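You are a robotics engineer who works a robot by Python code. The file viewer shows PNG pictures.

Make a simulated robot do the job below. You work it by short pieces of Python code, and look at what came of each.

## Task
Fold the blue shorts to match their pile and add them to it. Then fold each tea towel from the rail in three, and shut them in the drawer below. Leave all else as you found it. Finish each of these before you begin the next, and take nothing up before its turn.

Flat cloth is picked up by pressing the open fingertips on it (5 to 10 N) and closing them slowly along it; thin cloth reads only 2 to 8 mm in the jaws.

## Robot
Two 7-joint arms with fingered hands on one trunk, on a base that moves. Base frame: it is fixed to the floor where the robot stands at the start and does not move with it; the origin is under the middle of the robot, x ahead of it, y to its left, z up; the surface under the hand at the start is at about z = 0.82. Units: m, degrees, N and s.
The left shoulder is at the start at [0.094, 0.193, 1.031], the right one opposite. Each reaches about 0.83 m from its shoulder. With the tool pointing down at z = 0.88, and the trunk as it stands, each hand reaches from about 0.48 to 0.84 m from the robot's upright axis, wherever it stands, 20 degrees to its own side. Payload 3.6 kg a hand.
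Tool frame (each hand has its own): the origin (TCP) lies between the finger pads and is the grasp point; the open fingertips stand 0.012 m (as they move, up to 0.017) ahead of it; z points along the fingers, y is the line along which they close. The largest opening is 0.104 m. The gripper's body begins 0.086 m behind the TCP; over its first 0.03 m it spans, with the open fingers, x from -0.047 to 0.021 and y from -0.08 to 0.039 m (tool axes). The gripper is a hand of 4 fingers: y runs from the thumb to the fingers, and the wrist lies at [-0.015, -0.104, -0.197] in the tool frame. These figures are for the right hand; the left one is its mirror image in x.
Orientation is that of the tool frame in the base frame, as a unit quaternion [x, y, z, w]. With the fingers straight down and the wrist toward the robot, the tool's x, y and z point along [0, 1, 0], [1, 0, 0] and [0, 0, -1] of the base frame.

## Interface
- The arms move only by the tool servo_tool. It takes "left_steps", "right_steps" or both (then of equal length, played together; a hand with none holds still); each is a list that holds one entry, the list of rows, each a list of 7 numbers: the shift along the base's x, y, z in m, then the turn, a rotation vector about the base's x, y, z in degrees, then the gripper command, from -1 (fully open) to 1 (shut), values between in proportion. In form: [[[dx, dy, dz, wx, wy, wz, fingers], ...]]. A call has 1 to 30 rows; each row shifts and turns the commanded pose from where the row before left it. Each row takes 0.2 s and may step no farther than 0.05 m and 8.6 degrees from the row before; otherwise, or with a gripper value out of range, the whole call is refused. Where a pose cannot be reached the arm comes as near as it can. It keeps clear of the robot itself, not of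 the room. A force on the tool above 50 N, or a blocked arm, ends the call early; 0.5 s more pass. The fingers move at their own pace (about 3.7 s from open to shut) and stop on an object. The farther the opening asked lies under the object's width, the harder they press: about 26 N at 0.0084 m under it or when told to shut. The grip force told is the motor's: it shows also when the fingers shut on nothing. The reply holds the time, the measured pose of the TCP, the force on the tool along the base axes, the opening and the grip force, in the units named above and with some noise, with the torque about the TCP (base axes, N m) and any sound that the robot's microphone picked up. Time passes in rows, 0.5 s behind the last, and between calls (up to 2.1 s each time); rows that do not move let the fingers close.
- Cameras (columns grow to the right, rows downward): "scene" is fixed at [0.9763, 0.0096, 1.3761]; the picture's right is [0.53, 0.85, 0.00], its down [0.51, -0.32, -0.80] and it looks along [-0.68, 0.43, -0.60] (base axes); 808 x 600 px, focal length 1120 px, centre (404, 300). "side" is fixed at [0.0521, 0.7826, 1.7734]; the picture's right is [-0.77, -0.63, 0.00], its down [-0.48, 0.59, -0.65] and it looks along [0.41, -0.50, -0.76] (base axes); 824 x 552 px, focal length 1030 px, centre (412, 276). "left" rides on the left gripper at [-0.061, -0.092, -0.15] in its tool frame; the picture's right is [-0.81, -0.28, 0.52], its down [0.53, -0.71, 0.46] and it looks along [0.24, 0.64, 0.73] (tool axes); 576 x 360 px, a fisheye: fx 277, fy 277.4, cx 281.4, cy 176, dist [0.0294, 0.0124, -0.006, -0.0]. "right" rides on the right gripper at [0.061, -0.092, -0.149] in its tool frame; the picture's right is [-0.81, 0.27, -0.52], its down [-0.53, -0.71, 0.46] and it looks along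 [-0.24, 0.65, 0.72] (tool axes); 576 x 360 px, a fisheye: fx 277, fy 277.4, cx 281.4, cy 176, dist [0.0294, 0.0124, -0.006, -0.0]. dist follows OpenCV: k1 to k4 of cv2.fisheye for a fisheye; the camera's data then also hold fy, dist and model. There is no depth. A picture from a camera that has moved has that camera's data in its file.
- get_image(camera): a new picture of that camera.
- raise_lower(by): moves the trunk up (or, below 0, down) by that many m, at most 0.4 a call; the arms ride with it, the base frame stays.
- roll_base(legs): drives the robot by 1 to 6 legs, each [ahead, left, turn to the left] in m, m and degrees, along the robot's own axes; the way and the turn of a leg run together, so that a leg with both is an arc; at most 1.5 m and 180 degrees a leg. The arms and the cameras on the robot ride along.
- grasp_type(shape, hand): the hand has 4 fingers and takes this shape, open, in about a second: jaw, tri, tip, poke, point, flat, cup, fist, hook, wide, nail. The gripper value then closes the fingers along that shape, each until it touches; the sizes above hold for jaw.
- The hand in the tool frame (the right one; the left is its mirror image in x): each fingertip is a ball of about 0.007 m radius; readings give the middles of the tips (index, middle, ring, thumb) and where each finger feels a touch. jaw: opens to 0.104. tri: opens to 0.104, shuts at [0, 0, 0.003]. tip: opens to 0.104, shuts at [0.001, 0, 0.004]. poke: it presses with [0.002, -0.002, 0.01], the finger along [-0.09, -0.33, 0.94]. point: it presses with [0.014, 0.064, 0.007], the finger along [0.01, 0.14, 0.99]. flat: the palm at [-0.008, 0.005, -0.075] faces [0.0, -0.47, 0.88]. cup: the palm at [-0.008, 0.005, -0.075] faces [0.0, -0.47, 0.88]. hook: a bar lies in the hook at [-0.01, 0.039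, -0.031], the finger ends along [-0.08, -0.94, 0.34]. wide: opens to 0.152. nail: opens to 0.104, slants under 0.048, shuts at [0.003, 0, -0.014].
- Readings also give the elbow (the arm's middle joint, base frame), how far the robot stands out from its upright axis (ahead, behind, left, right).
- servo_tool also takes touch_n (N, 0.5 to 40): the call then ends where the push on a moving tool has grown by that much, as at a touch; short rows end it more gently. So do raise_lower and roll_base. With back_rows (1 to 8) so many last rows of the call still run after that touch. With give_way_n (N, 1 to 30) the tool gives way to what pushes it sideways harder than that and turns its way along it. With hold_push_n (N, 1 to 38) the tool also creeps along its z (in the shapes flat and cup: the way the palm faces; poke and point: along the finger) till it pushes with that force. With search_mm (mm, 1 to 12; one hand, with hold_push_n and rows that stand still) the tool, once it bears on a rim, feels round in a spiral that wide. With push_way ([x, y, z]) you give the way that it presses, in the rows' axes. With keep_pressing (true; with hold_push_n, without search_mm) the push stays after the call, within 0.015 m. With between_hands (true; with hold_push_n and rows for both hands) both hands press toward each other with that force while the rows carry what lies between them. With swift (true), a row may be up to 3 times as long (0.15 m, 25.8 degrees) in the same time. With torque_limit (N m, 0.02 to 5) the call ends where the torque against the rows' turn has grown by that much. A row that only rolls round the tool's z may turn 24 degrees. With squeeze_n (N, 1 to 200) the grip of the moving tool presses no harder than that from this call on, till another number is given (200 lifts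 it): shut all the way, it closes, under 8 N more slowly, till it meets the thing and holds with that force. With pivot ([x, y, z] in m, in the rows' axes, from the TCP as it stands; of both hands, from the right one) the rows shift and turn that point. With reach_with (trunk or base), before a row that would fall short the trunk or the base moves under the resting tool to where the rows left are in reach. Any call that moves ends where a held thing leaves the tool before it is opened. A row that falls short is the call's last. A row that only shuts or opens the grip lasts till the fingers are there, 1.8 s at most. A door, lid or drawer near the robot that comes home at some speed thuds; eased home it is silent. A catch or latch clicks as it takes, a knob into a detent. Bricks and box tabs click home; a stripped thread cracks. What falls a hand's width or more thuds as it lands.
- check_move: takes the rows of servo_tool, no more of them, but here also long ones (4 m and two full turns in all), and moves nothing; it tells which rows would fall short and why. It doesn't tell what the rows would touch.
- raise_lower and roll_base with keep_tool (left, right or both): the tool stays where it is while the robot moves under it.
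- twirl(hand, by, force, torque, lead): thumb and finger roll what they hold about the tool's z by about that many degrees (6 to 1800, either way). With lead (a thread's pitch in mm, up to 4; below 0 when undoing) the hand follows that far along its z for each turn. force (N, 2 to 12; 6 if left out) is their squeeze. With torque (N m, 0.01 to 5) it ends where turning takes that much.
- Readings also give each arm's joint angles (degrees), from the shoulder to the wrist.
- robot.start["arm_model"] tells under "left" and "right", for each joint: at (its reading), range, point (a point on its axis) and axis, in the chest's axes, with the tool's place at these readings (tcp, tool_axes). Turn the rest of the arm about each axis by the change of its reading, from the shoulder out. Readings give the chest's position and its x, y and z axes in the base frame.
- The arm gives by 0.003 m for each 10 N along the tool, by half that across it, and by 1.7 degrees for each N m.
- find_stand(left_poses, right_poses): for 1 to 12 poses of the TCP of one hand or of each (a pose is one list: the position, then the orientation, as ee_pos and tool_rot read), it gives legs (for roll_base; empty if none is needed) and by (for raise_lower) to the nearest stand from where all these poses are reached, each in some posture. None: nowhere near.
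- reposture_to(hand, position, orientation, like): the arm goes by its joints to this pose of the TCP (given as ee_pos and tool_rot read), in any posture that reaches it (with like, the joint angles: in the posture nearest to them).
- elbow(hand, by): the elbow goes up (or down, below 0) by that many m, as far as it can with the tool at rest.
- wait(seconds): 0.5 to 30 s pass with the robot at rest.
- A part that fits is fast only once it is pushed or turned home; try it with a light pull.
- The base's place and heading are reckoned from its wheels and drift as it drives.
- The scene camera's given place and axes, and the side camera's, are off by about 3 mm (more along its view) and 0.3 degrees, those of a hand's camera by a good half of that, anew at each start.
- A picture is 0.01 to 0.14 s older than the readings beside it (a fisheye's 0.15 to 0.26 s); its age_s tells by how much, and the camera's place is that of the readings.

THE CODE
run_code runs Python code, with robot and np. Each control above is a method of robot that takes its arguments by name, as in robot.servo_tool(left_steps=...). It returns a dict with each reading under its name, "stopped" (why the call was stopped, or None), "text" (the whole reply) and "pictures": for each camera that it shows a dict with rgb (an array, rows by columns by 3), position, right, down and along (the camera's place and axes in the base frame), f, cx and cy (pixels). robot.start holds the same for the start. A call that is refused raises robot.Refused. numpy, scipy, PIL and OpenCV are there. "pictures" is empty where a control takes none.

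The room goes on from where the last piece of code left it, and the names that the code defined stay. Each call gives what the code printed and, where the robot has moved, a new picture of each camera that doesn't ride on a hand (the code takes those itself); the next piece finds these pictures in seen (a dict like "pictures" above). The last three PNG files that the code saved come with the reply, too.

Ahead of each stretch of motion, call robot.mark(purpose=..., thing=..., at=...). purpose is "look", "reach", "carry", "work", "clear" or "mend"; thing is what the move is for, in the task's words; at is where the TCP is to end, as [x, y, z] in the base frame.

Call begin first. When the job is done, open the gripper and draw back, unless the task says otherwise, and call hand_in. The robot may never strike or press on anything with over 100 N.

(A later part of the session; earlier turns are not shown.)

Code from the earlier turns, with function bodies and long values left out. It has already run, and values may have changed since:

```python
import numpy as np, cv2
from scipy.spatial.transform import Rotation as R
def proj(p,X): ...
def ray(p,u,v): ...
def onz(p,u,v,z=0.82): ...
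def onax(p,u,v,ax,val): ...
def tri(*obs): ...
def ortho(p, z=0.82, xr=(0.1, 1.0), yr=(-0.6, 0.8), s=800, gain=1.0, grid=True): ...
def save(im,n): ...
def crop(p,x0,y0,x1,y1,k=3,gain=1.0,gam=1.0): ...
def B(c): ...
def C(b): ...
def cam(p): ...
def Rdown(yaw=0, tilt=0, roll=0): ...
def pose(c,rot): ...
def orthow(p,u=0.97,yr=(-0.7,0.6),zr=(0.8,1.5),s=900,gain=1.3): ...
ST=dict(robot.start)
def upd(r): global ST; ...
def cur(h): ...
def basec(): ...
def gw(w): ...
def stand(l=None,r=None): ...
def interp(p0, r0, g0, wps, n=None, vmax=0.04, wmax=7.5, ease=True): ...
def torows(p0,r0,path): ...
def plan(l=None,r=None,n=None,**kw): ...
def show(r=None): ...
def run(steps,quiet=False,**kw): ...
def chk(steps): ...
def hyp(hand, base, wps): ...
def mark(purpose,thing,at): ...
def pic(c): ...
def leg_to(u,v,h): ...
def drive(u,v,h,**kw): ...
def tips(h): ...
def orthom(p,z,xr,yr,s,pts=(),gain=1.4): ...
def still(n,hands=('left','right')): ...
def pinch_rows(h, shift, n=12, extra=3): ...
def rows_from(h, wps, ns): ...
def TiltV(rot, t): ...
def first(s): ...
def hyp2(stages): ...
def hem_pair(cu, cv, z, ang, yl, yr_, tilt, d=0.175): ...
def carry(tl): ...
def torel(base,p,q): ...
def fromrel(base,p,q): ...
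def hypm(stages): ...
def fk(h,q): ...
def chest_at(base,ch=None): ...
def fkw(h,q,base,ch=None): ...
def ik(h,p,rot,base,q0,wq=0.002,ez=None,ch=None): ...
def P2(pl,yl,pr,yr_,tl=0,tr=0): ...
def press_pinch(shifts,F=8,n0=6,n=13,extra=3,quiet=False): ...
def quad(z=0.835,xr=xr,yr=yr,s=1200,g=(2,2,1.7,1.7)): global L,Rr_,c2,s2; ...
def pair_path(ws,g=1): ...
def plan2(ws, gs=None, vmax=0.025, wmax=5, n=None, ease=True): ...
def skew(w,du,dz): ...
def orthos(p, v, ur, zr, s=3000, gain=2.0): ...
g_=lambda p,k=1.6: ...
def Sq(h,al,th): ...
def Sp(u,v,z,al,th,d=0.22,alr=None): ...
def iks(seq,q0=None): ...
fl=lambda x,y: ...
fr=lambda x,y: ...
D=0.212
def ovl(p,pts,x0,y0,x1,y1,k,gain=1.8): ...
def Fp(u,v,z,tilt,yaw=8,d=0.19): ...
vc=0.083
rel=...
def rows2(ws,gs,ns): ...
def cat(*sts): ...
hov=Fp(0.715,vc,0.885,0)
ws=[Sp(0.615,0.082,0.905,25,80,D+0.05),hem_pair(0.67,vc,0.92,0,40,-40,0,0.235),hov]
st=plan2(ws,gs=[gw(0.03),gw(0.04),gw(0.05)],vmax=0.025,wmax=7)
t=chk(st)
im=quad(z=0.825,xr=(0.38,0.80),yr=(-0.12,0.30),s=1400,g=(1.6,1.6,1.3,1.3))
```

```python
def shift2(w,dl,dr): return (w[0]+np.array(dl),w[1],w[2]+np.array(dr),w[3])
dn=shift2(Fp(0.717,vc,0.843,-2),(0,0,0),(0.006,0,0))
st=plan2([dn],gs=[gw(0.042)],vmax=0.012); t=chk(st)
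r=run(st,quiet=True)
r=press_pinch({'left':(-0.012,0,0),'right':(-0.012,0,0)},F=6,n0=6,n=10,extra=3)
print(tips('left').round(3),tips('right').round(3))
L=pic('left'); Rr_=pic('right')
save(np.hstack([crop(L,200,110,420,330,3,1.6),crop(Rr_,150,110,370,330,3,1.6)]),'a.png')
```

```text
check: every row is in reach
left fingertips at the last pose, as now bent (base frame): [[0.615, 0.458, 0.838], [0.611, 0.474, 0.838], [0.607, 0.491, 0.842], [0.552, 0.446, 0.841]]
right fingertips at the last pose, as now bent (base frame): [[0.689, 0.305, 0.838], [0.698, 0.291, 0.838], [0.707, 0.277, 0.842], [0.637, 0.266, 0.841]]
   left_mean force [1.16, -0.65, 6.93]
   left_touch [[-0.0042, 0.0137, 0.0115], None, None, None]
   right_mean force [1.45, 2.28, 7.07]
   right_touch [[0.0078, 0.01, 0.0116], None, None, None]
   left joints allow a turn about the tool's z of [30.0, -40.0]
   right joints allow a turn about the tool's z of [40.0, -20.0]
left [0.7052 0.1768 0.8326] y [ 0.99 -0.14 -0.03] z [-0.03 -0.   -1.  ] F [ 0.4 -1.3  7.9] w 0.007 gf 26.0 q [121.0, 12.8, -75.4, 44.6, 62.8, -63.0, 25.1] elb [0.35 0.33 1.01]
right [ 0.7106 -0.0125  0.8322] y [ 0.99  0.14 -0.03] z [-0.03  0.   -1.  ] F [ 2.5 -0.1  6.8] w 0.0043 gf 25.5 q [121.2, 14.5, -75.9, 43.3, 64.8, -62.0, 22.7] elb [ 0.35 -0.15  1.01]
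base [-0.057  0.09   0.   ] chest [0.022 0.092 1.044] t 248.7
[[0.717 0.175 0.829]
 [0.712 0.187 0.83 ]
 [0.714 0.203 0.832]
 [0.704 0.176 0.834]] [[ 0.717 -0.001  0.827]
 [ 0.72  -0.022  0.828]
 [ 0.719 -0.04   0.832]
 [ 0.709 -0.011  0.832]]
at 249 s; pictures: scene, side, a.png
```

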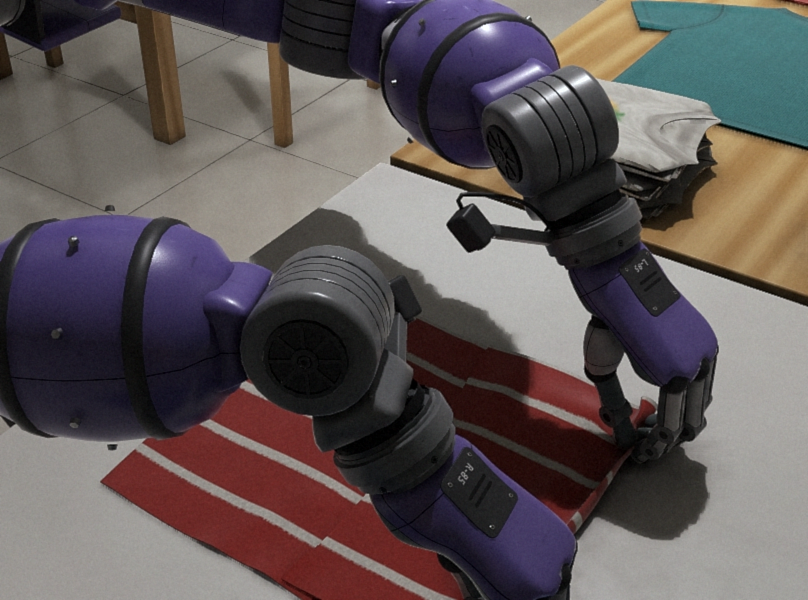

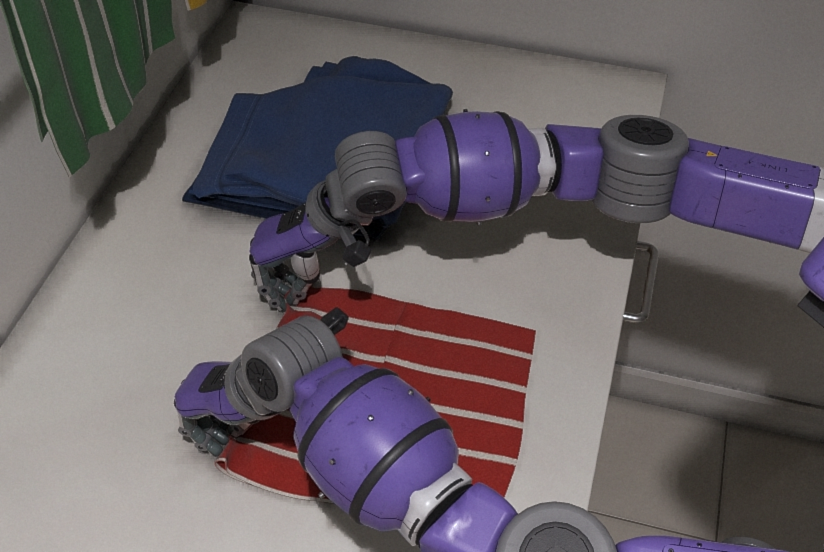

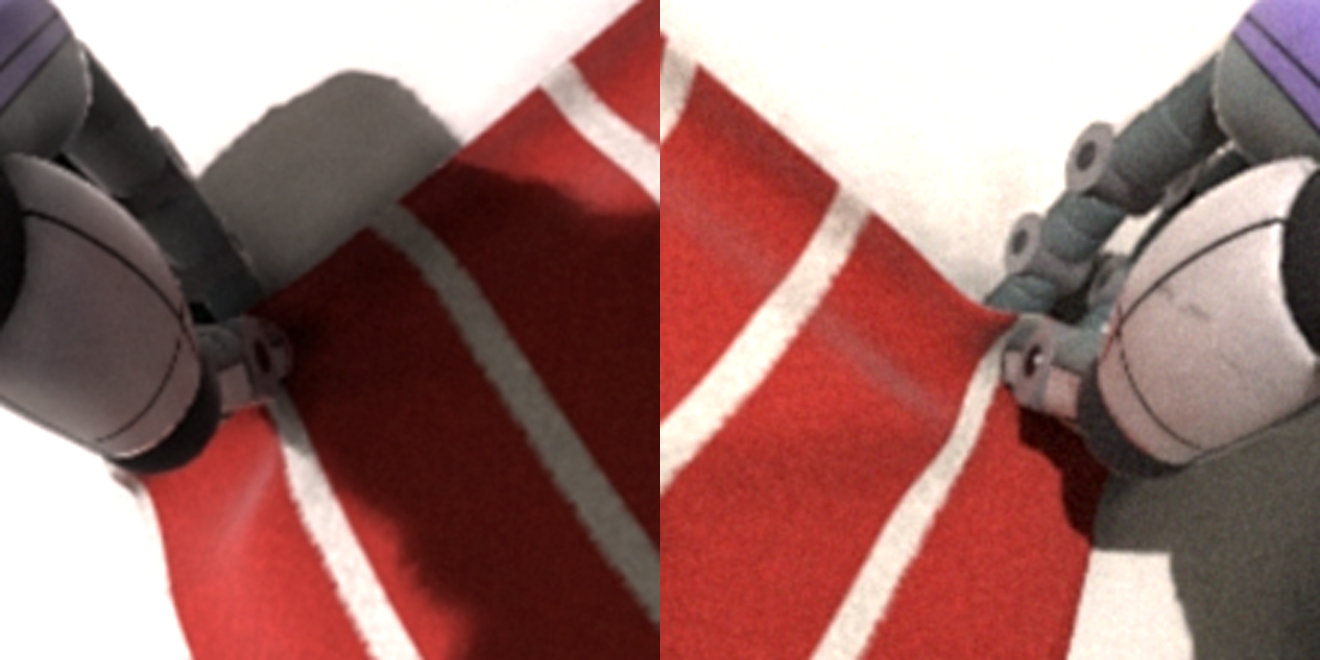

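```python
mark('work','red tea towel',Fp(0.44,vc,0.852,30)[0])
st=plan2([Fp(0.703,vc,0.855,-2),Fp(0.685,vc,0.895,0)],vmax=0.014); r=run(st)
L=pic('left'); Rr_=pic('right')
save(np.hstack([crop(L,200,110,420,330,3,1.6),crop(Rr_,150,110,370,330,3,1.6)]),'a.png')
```

```text
left joints allow a turn about the tool's z of [40.0, -60.0]
   right joints allow a turn about the tool's z of [60.0, -40.0]
left [0.6849 0.1789 0.8911] y [ 0.99 -0.14 -0.  ] z [-0.  0. -1.] F [-0.1 -2.2 -0.2] w 0.007 gf 26.2 q [124.6, 18.5, -73.6, 57.7, 61.5, -70.5, 31.0] elb [0.34 0.36 1.03]
right [ 0.6845 -0.0112  0.8914] y [ 0.99  0.14 -0.01] z [-0. -0. -1.] F [ 1.1  2.5 -0.8] w 0.0029 gf 26.1 q [124.9, 21.2, -74.4, 59.1, 62.9, -70.2, 30.3] elb [ 0.34 -0.19  1.03]
base [-0.057  0.09   0.   ] chest [0.023 0.092 1.044] t 251.1
at 252 s; pictures: scene, side, a.png
```

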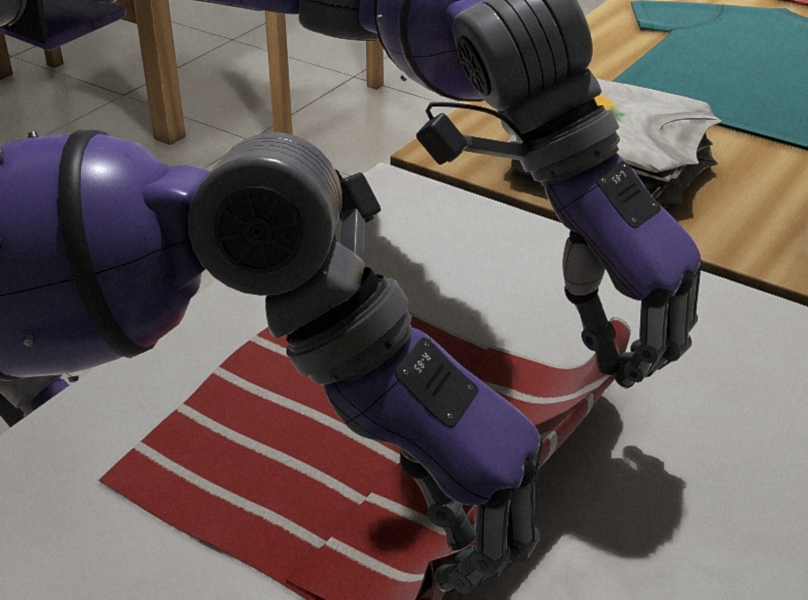

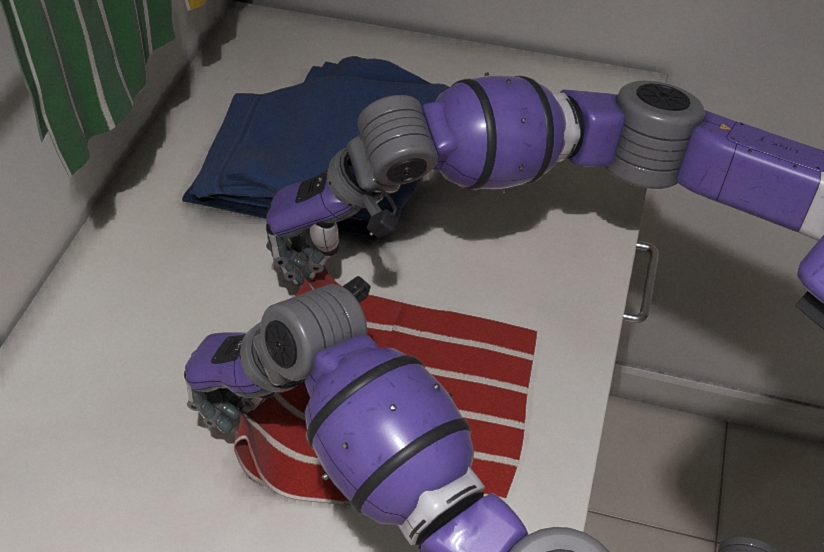

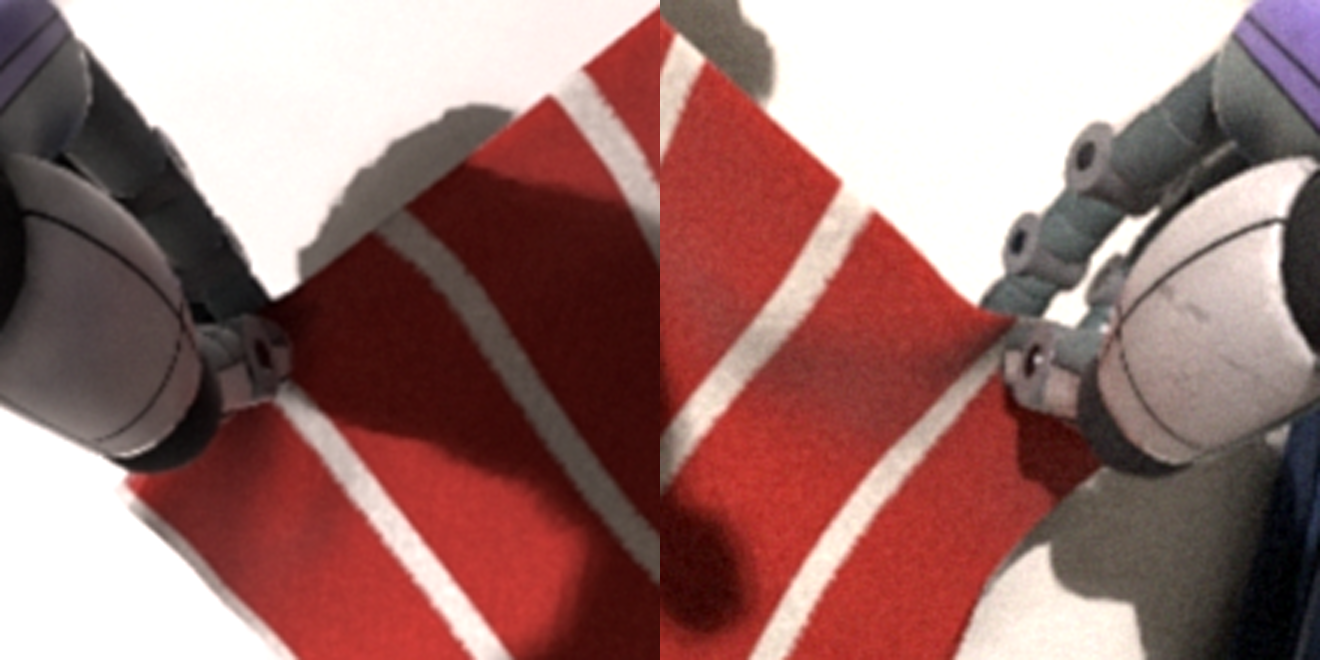

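```python
dd=0.186
arc=[Fp(0.668,vc,0.942,2,8,dd),Fp(0.619,vc,0.970,5,9,dd),Fp(0.578,vc,0.974,8,10,dd),Fp(0.531,vc,0.966,11,11,dd),Fp(0.477,vc,0.931,16,13,dd),Fp(0.445,vc,0.886,19,14,dd),Fp(0.430,vc,0.850,20,14,dd)]
st=plan2(arc,vmax=0.018); print(len(st['left_steps'][0])); t=chk(st)
iks([(tuple(basec().round(2)),arc[-2:])])
```

```text
25
check: right hand would fall short: row 24 (row 24: joint 4 at its end (1 is at the shoulder); short by 0.007 m and 0.0 degrees; the last pose is in reach with the trunk moved by 0.05 m; with reach_with the robot looks for a place from which the rows are in reach)
left fingertips at the last pose, as now bent (base frame): [[0.334, 0.337, 0.851], [0.326, 0.348, 0.851], [0.321, 0.363, 0.853], [0.321, 0.334, 0.85]]
right fingertips at the last pose, as now bent (base frame): [[0.398, 0.179, 0.847], [0.411, 0.16, 0.85], [0.416, 0.145, 0.853], [0.395, 0.166, 0.849]]
(np.float64(-0.06), np.float64(0.09), np.float64(0.0)) [0.44 0.08 0.89] [111, 48, -71, 140, 34, -89, 68] e0.0 el[0.26 0.5  0.98] | [111, 52, -71, 140, 36, -86, 68] e0.0 el[ 0.24 -0.33  0.98]
(np.float64(-0.06), np.float64(0.09), np.float64(0.0)) [0.43 0.08 0.85] [105, 49, -75, 143, 25, -88, 71] e0.0 el[0.25 0.5  0.96] | [106, 53, -75, 144, 26, -85, 71] e0.0 el[ 0.23 -0.33  0.96]
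at 254 s; pictures: scene, side
```

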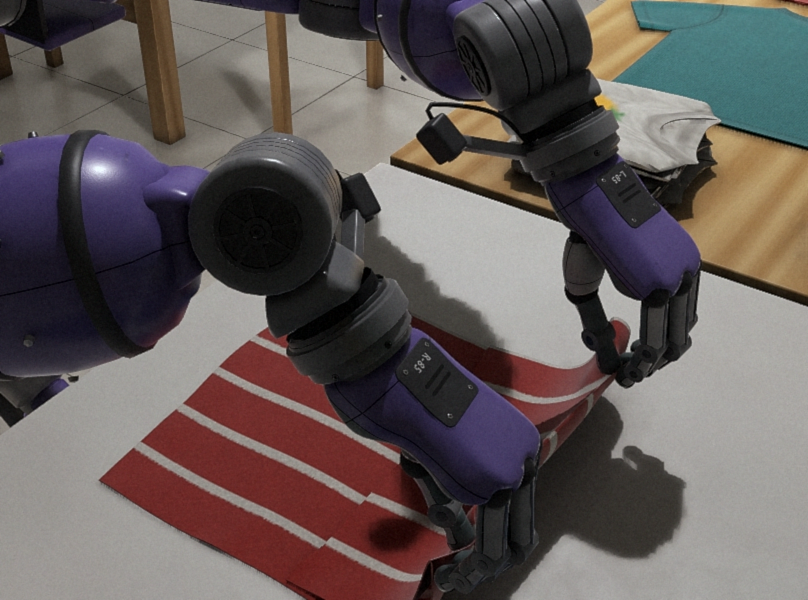

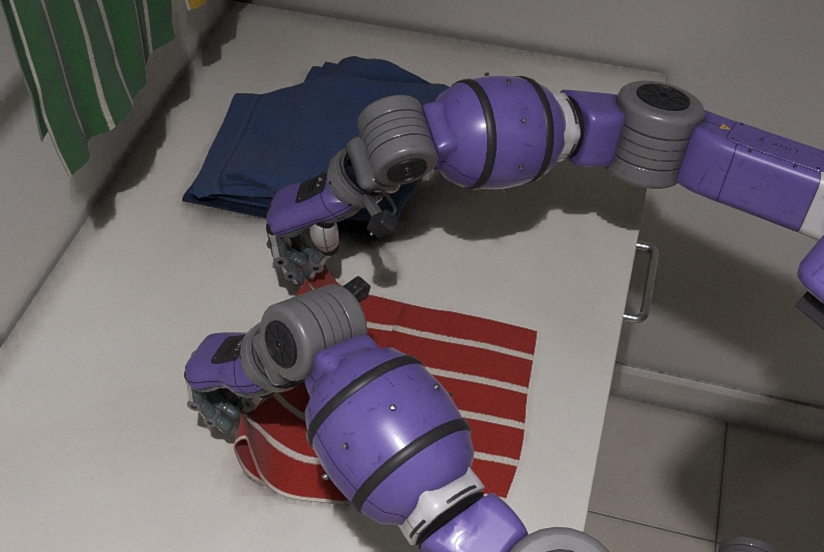

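```python
arc=[Fp(0.668,vc,0.942,2,8,dd),Fp(0.619,vc,0.970,4,9,dd),Fp(0.578,vc,0.974,6,10,dd),Fp(0.531,vc,0.966,8,11,dd),Fp(0.477,vc,0.931,11,13,dd),Fp(0.445,vc,0.886,12,15,dd),Fp(0.430,vc,0.848,12,15,dd)]
st=plan2(arc,vmax=0.018); t=chk(st)
if t.startswith('every'):
    r=run({h:[v[0][:13]] for h,v in st.items()},quiet=True); M1=(pic('side'),pic('scene'))
    if not r['stopped']: r=run({h:[v[0][13:]] for h,v in st.items()})
im=quad(z=0.83,xr=(0.33,0.68),yr=(-0.12,0.30),s=1400,g=(1.6,1.6,1.3,1.3)); save(im,'q.png')
save(np.hstack([crop(M1[0],250,250,560,550,2,1.7),crop(M1[1],100,150,700,600,4/3,1.7)[:600]]),'a.png')
```

```text
check: every row is in reach
left fingertips at the last pose, as now bent (base frame): [[0.334, 0.337, 0.847], [0.326, 0.348, 0.847], [0.322, 0.363, 0.85], [0.321, 0.334, 0.848]]
right fingertips at the last pose, as now bent (base frame): [[0.397, 0.179, 0.844], [0.411, 0.161, 0.846], [0.417, 0.145, 0.849], [0.395, 0.166, 0.847]]
   left joints allow a turn about the tool's z of [240.0, -90.0]
   right joints allow a turn about the tool's z of [90.0, -240.0]
left [0.4294 0.1761 0.8473] y [ 0.95 -0.26  0.2 ] z [ 0.2   0.   -0.98] F [-0.6 -1.5  0.2] w 0.0067 gf 26.2 q [114.8, 49.4, -79.9, 139.4, 38.9, -84.7, 72.3] elb [0.26 0.5  0.99]
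right [ 0.4298 -0.0102  0.8475] y [0.94 0.26 0.2 ] z [ 0.21  0.01 -0.98] F [ 1.1  1.  -0.2] w 0.001 gf 25.8 q [115.2, 54.4, -80.4, 140.5, 39.5, -81.1, 71.0] elb [ 0.24 -0.34  1.  ]
base [-0.057  0.09   0.   ] chest [0.023 0.092 1.042] t 260.8
at 262 s; pictures: scene, side, q.png, a.png
```

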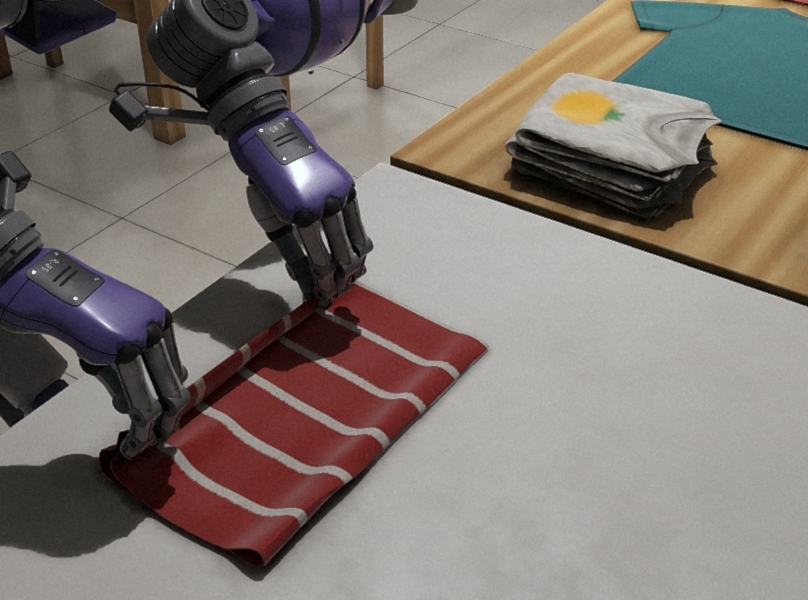

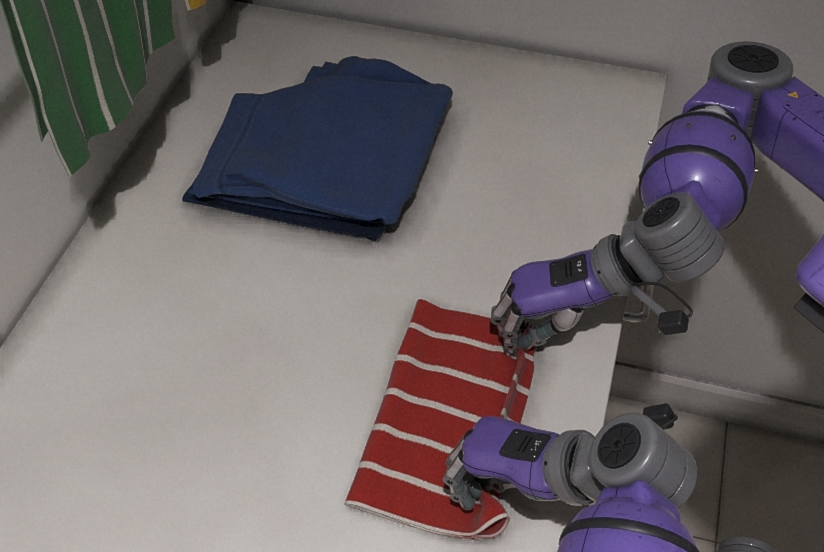

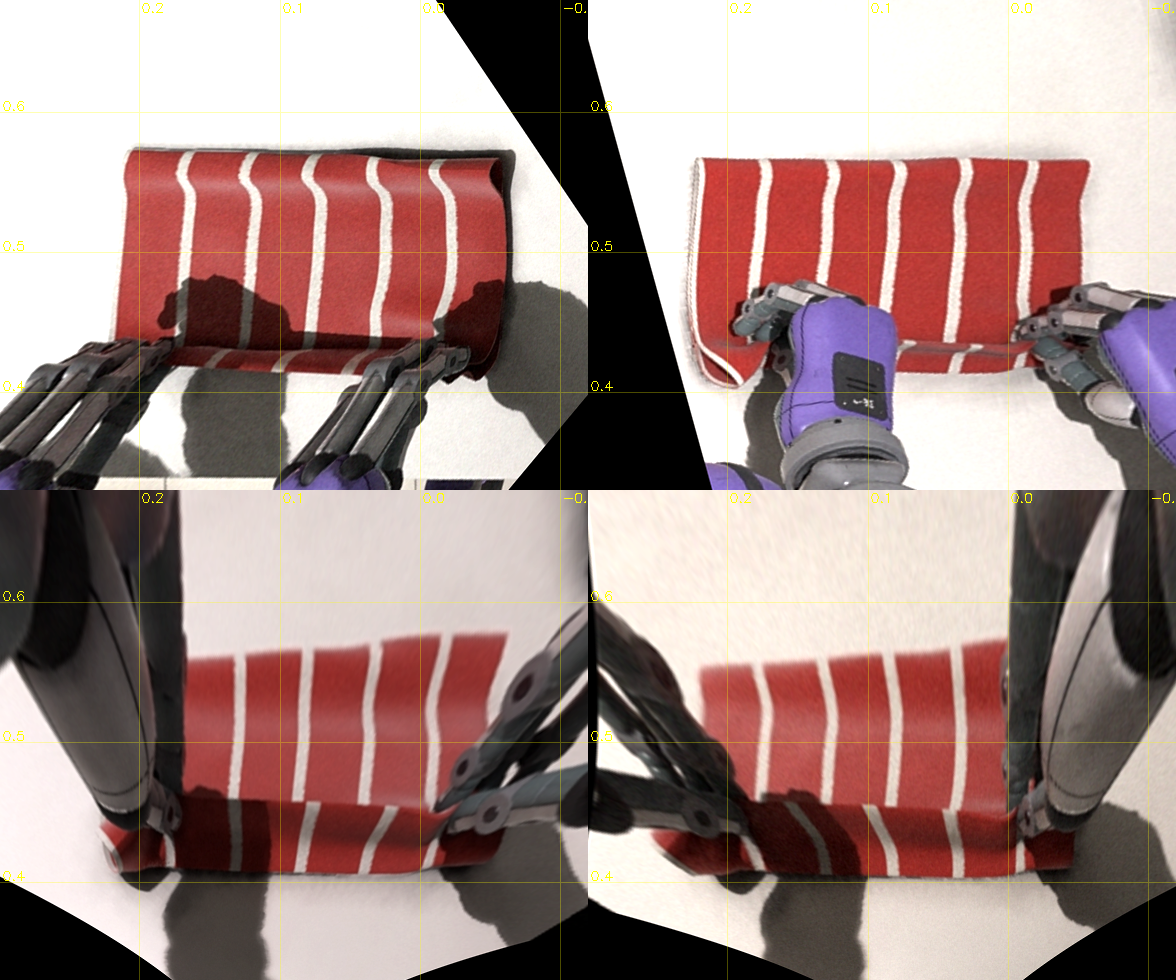

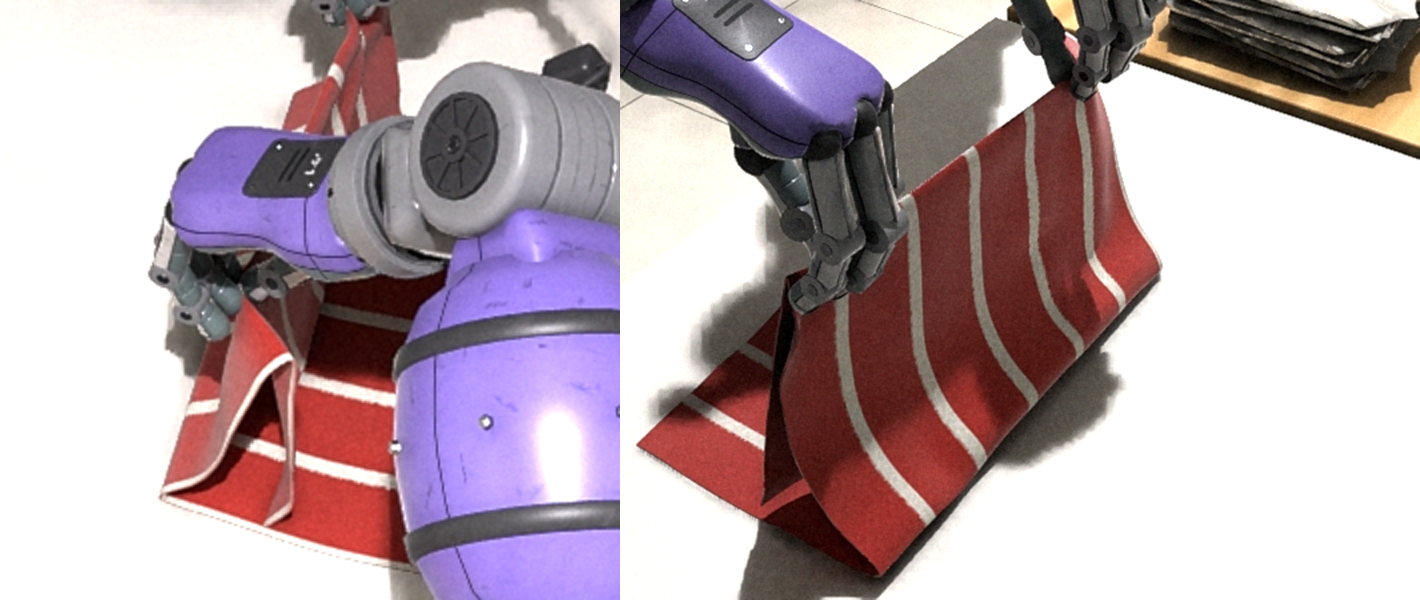

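```python
def relto(w,base,b0=None):
    # pose pair wanted at stand 'base', expressed for the present stand
    b0=basec() if b0 is None else b0; Rr=R.from_euler('z',b0[2]-base[2],degrees=True)
    f=lambda p,q:(Rr.apply(np.array(p,float)-[base[0],base[1],0])+[b0[0],b0[1],0],Rr*q)
    return f(w[0],w[1])+f(w[2],w[3])
mark('clear','red tea towel',Fp(0.425,vc,0.90,10)[0])
st=rows2([Fp(0.428,vc,0.848,12,15,dd),Fp(0.424,vc,0.868,11,15,dd),Fp(0.44,vc,0.91,8,12,dd+0.01)],[gw(0.024),gw(0.03),gw(0.035)],[5,3,3]); t=chk(st)
r=run(st)
im=quad(z=0.83,xr=(0.33,0.68),yr=(-0.12,0.30),s=1400,g=(1.6,1.6,1.3,1.3)); save(im,'q.png')
bG=(0.13,0.02,0)
pre=relto(Sp(0.80,-0.066,1.065,45,14,0.29),bG)
st=plan(l=[(pre[0],pre[1],gw(0.065))],r=[(pre[2],pre[3],gw(0.065))],vmax=0.03,wmax=7.5); print(len(st['left_steps'][0])); t=chk(st)
iks([(tuple(basec().round(2)),[pre])])
```

```text
check: every row is in reach
left fingertips at the last pose, as now bent (base frame): [[0.341, 0.347, 0.909], [0.332, 0.357, 0.91], [0.328, 0.372, 0.912], [0.33, 0.342, 0.911]]
right fingertips at the last pose, as now bent (base frame): [[0.415, 0.176, 0.906], [0.421, 0.161, 0.908], [0.427, 0.144, 0.911], [0.409, 0.165, 0.91]]
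   left joints allow a turn about the tool's z of [230.0, -120.0]
   right joints allow a turn about the tool's z of [120.0, -230.0]
left [0.4401 0.1814 0.9103] y [ 0.97 -0.21  0.14] z [ 0.14  0.   -0.99] F [-0.6 -0.3 -0.2] w 0.0329 gf 0.1 q [123.2, 47.4, -73.1, 133.9, 55.2, -89.4, 69.8] elb [0.27 0.5  1.03]
right [ 0.4405 -0.0154  0.9098] y [0.97 0.21 0.14] z [ 0.14 -0.   -0.99] F [ 1.4 -0.1 -0.4] w 0.0355 gf 0.0 q [123.2, 51.7, -73.0, 134.9, 56.0, -87.2, 67.7] elb [ 0.26 -0.33  1.03]
base [-0.057  0.09   0.   ] chest [0.023 0.092 1.043] t 265.2
19
check: every row is in reach
left fingertips at the last pose, as now bent (base frame): [[0.513, 0.408, 1.066], [0.509, 0.406, 1.049], [0.502, 0.406, 1.035], [0.493, 0.36, 1.068]]
right fingertips at the last pose, as now bent (base frame): [[0.643, 0.117, 1.066], [0.64, 0.115, 1.049], [0.635, 0.11, 1.034], [0.596, 0.134, 1.069]]
(np.float64(-0.06), np.float64(0.09), np.float64(0.0)) [0.61 0.   1.06] [102, 31, -45, 113, 19, -77, 139] e0.0 el[0.3  0.43 0.94] | [99, 60, -41, 111, 41, -54, 132] e0.0 el[ 0.2  -0.36  0.97]
at 265 s; pictures: scene, side, q.png
```

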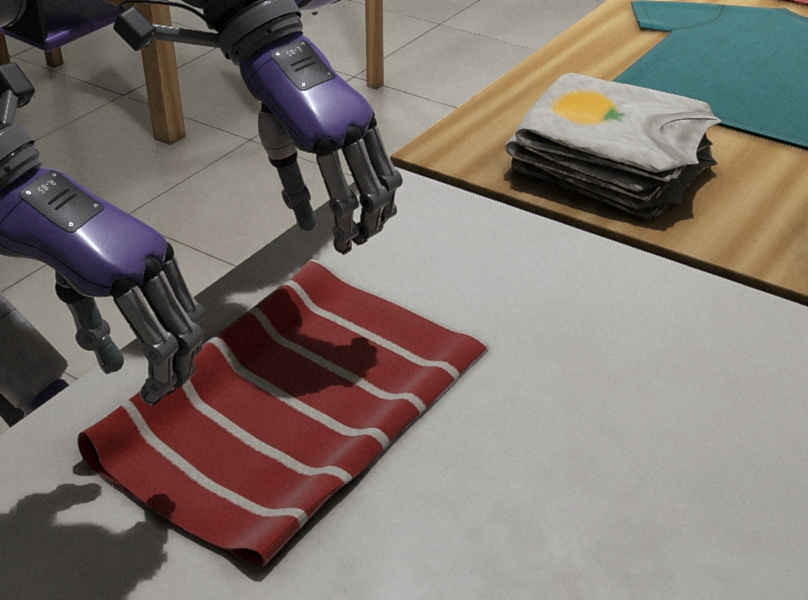

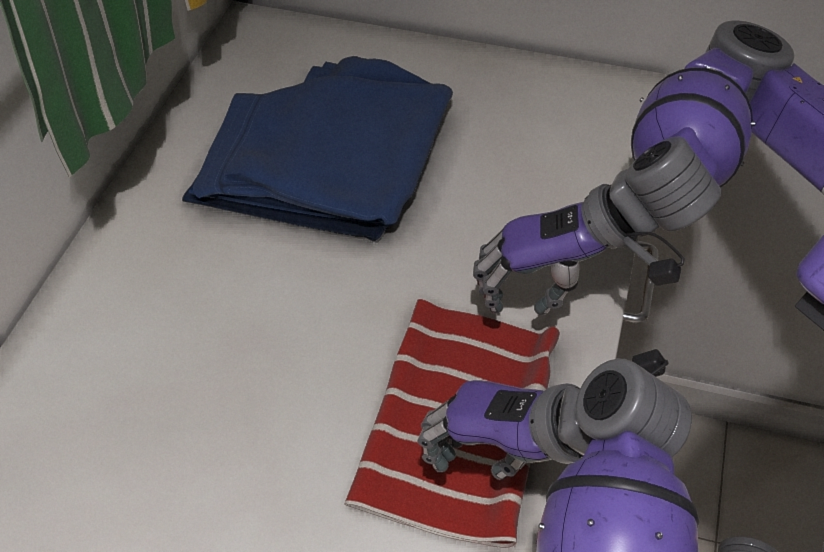

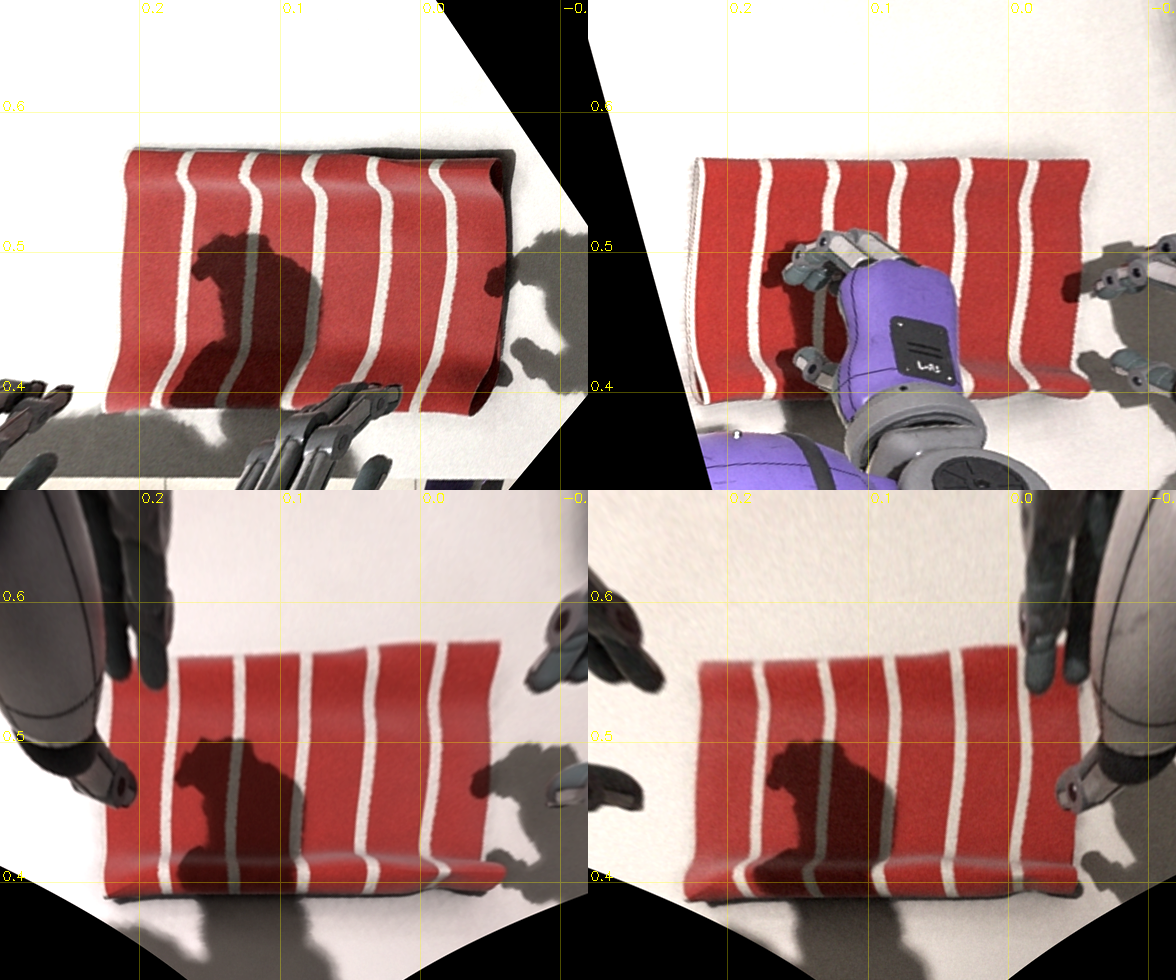

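```python
mark('reach','green tea towel',(0.895,0.038,1.07))
pre=relto(Sp(0.80,-0.066,1.07,45,18,0.29),bG)
st=plan(l=[(pre[0],pre[1],gw(0.065))],r=[(pre[2],pre[3],gw(0.065))],vmax=0.03,wmax=7.5); t=chk(st)
r=run(st)
if ST['left_elbow'][2]>0.955 and not r['stopped']:
    r=drive(*bG)
L=pic('left'); Rr_=pic('right'); s2=pic('side')
save(np.vstack([crop(L,0,0,576,360,2,1.6),crop(Rr_,0,0,576,360,2,1.6)]),'a.png')
```

```text
check: every row is in reach
left fingertips at the last pose, as now bent (base frame): [[0.513, 0.408, 1.07], [0.508, 0.406, 1.053], [0.5, 0.405, 1.039], [0.493, 0.36, 1.074]]
right fingertips at the last pose, as now bent (base frame): [[0.643, 0.117, 1.07], [0.639, 0.115, 1.053], [0.633, 0.109, 1.038], [0.596, 0.134, 1.075]]
   left joints allow a turn about the tool's z of [360.0, -80.0]
   right joints allow a turn about the tool's z of [100.0, -360.0]
left [0.6124 0.149  1.0701] y [ 0.68  0.71 -0.22] z [ 0.67 -0.71 -0.22] F [-0.3 -0.7  0.4] w 0.066 gf 0.0 q [109.8, 34.1, -51.7, 112.1, 26.6, -78.6, 143.7] elb [0.3  0.44 0.97]
right [ 0.6137 -0.1405  1.07  ] y [ 0.68 -0.7  -0.21] z [ 0.67  0.71 -0.22] F [1.7 1.1 0.3] w 0.067 gf 0.1 q [108.9, 63.4, -51.0, 110.0, 47.7, -54.7, 132.9] elb [ 0.2  -0.37  1.  ]
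base [-0.057  0.09   0.   ] chest [0.023 0.092 1.044] t 269.5
left [0.8047 0.0814 1.0696] y [ 0.67  0.71 -0.21] z [ 0.67 -0.71 -0.22] F [-0.1 -0.6  0.4] w 0.066 gf 0.1 q [109.8, 34.1, -51.7, 112.1, 26.6, -78.5, 143.6] elb [0.49 0.37 0.97]
right [ 0.8064 -0.2083  1.0699] y [ 0.68 -0.7  -0.22] z [ 0.67  0.71 -0.22] F [1.8 0.8 0.6] w 0.067 gf 0.1 q [108.9, 63.4, -50.9, 109.9, 48.0, -54.8, 132.9] elb [ 0.39 -0.44  1.  ]
base [0.138 0.021 0.4  ] chest [0.215 0.023 1.044] t 271.4
at 271 s; pictures: scene, side, a.png
```

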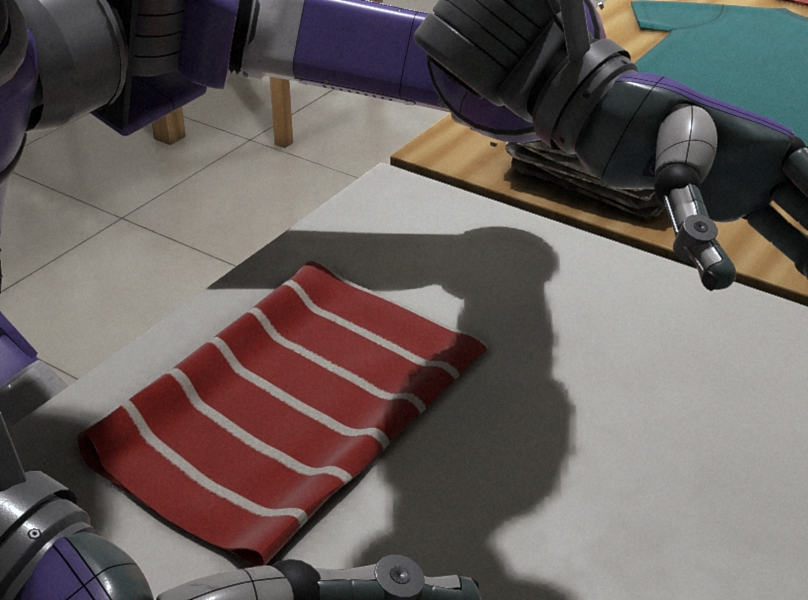

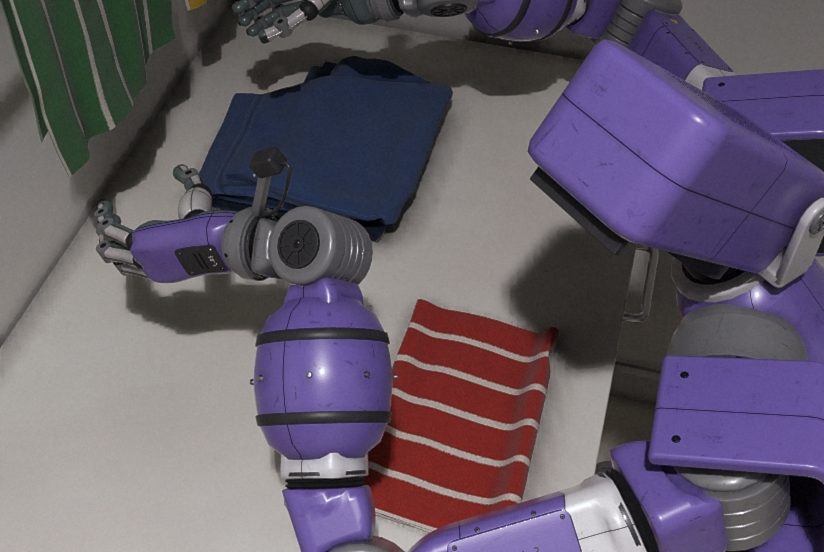

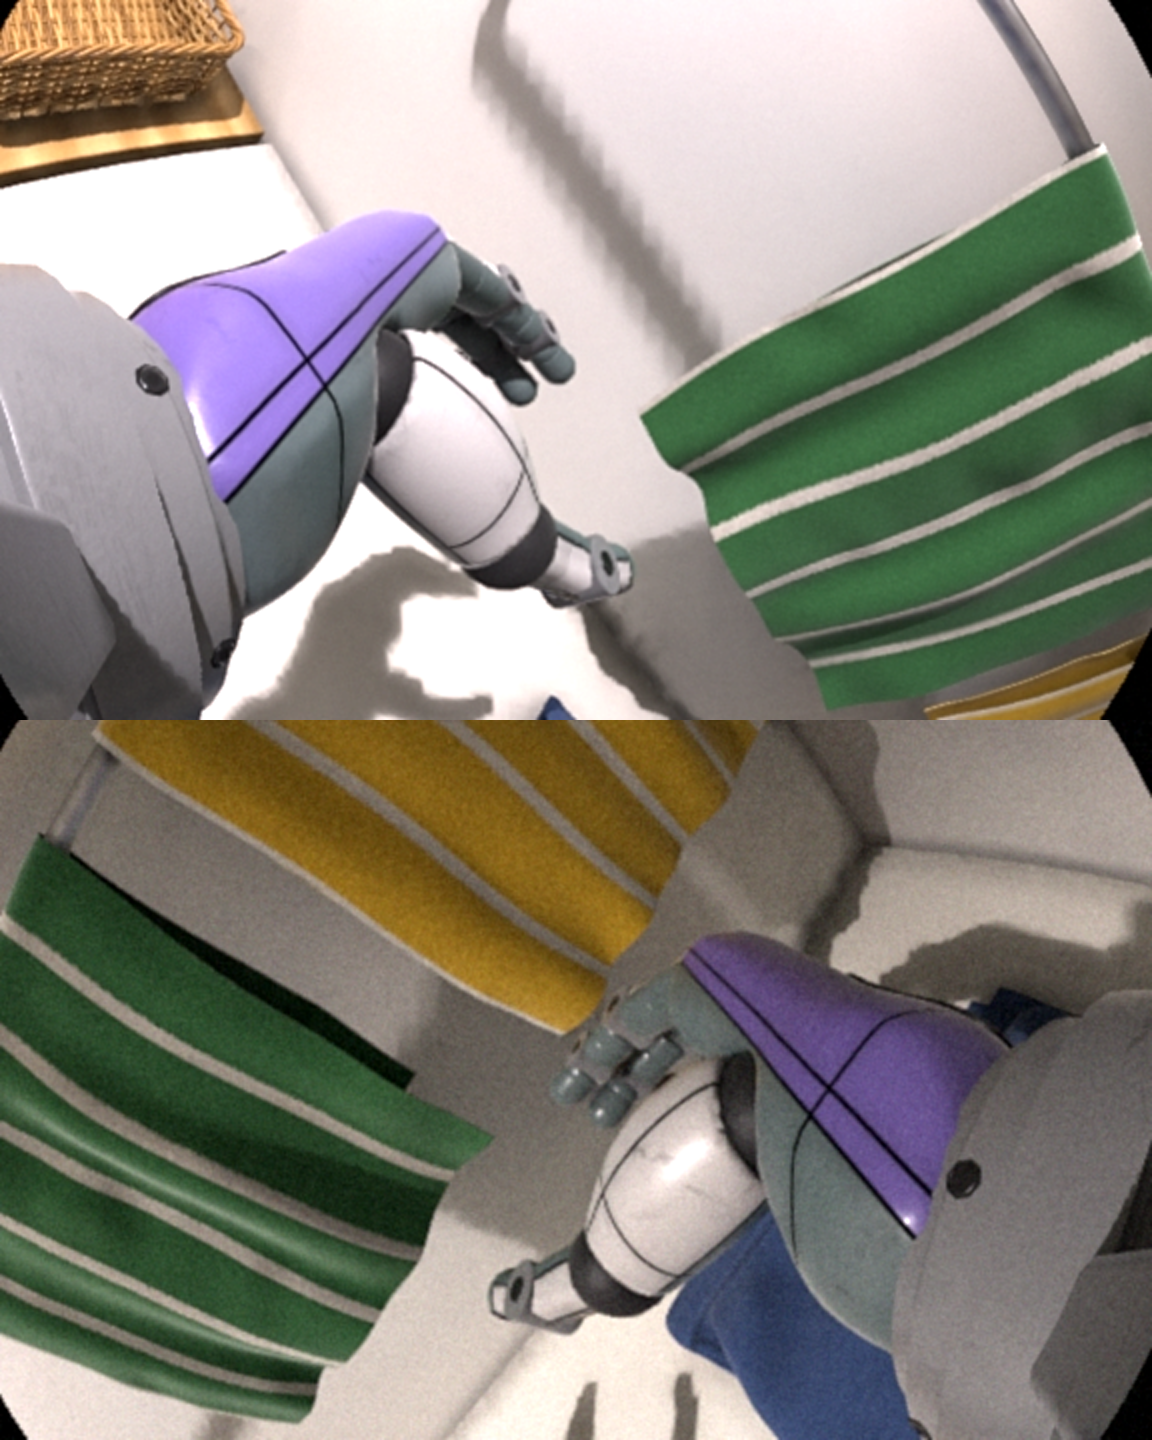

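```python
fl=lambda x,y:(L,x/2-0.25,y/2-0.25); fr=lambda x,y:(Rr_,x/2-0.25,(y-720)/2-0.25)
print('left corner',tri(fl(638,412),fr(301,1423)),'side',tri(fl(638,412),(s2,72,175)))
print('stripe1',tri(fl(682,470),fr(316,1388)))
print('stripe2',tri(fl(713,535),fr(345,1362)))
print('stripe3',tri(fl(749,594),fr(380,1316)))
print('stripe4',tri(fl(776,639),fr(421,1254)))
print('stripe5',tri(fl(811,665),fr(452,1177)))
print('right corner',tri(fl(828,709),fr(495,1137)),'side',tri(fr(495,1137),(s2,175,42)))
print('back corner',[onax(Rr_,207,176,0,u_).round(3) for u_ in (0.91,0.92,0.93)])
print('yellow left',[onax(Rr_,281,157,0,u_).round(3) for u_ in (0.89,0.90,0.91)], tri(fr(563,1034),(s2,189,11)))
```

```text
left corner (array([0.9054, 0.0596, 1.0431]), [[-0.4, 0.3], [-0.3, -0.2]]) side (array([0.8943, 0.0606, 1.0529]), [[3.4, 0.3], [0.4, 3.3]])
stripe1 (array([0.9051, 0.0205, 1.0469]), [[0.3, -0.2], [0.2, 0.1]])
stripe2 (array([ 0.8963, -0.0183,  1.0451]), [[-0.0, 0.0], [-0.0, -0.0]])
stripe3 (array([ 0.8944, -0.0625,  1.0441]), [[-0.3, 0.2], [-0.3, -0.2]])
stripe4 (array([ 0.9001, -0.1071,  1.04  ]), [[0.3, -0.2], [0.3, 0.2]])
stripe5 (array([ 0.9129, -0.1513,  1.0433]), [[0.1, -0.1], [0.1, 0.1]])
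right corner (array([ 0.9001, -0.1857,  1.0428]), [[-0.1, 0.1], [-0.2, -0.2]]) side (array([ 0.8946, -0.1866,  1.0444]), [[0.7, 0.9], [-0.5, -1.0]])
back corner [array([ 0.91 , -0.193,  1.094]), array([ 0.92 , -0.191,  1.09 ]), array([ 0.93 , -0.189,  1.087])]
yellow left [array([ 0.89 , -0.248,  1.049]), array([ 0.9  , -0.248,  1.043]), array([ 0.91 , -0.248,  1.038])] (array([ 0.9033, -0.2482,  1.0421]), [[-0.3, -0.5], [0.2, 0.4]])
at 271 s; pictures: none, as the robot has not moved
```

```python
gl=np.array([0.903,0.039,1.063]); gr=np.array([0.902,-0.166,1.062])
ql=Sq('left',45,15); qr=Sq('right',45,15)
mark('reach','green tea towel',gl)
st=plan(l=[(gl+[-0.04,0.033,0.003],ql,gw(0.066)),(gl,ql,gw(0.06))],r=[(gr+[-0.042,-0.028,0.003],qr,gw(0.062)),(gr,qr,gw(0.055))],vmax=0.014); t=chk(st)
if t.startswith('every'): r=run(st)
L=pic('left'); Rr_=pic('right')
save(np.hstack([crop(L,200,110,420,330,3,1.6),crop(Rr_,150,110,370,330,3,1.6)]),'a.png')
print((proj(L,np.array([0.904,0.06,1.044]))-[200,110])*3,(proj(Rr_,np.array([0.9,-0.186,1.043]))-[150,110])*3+[660,0])
```

```text
check: every row is in reach
left fingertips at the last pose, as now bent (base frame): [[0.827, 0.438, 1.061], [0.823, 0.437, 1.044], [0.815, 0.437, 1.029], [0.798, 0.365, 1.07]]
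right fingertips at the last pose, as now bent (base frame): [[0.929, 0.205, 1.06], [0.925, 0.203, 1.044], [0.92, 0.198, 1.028], [0.855, 0.233, 1.069]]
   left joints allow a turn about the tool's z of [80.0, -110.0]
   right joints allow a turn about the tool's z of [100.0, -130.0]
left [0.903  0.0391 1.0628] y [ 0.68  0.71 -0.18] z [ 0.68 -0.71 -0.18] F [-0.  -0.1  0.7] w 0.0605 gf 0.1 q [112.6, 20.5, -55.3, 85.2, 19.3, -63.2, 139.7] elb [0.53 0.3  0.98]
right [ 0.9018 -0.1658  1.0625] y [ 0.68 -0.71 -0.19] z [ 0.69  0.71 -0.18] F [1.4 1.  0.6] w 0.0557 gf 0.0 q [111.6, 45.1, -54.3, 89.0, 38.2, -49.4, 129.4] elb [ 0.47 -0.37  0.99]
base [0.134 0.024 0.2  ] chest [0.215 0.023 1.044] t 274.4
[149.26267537 312.3670121 ] [1154.55243402  314.21392249]
at 274 s; pictures: scene, side, a.png
```

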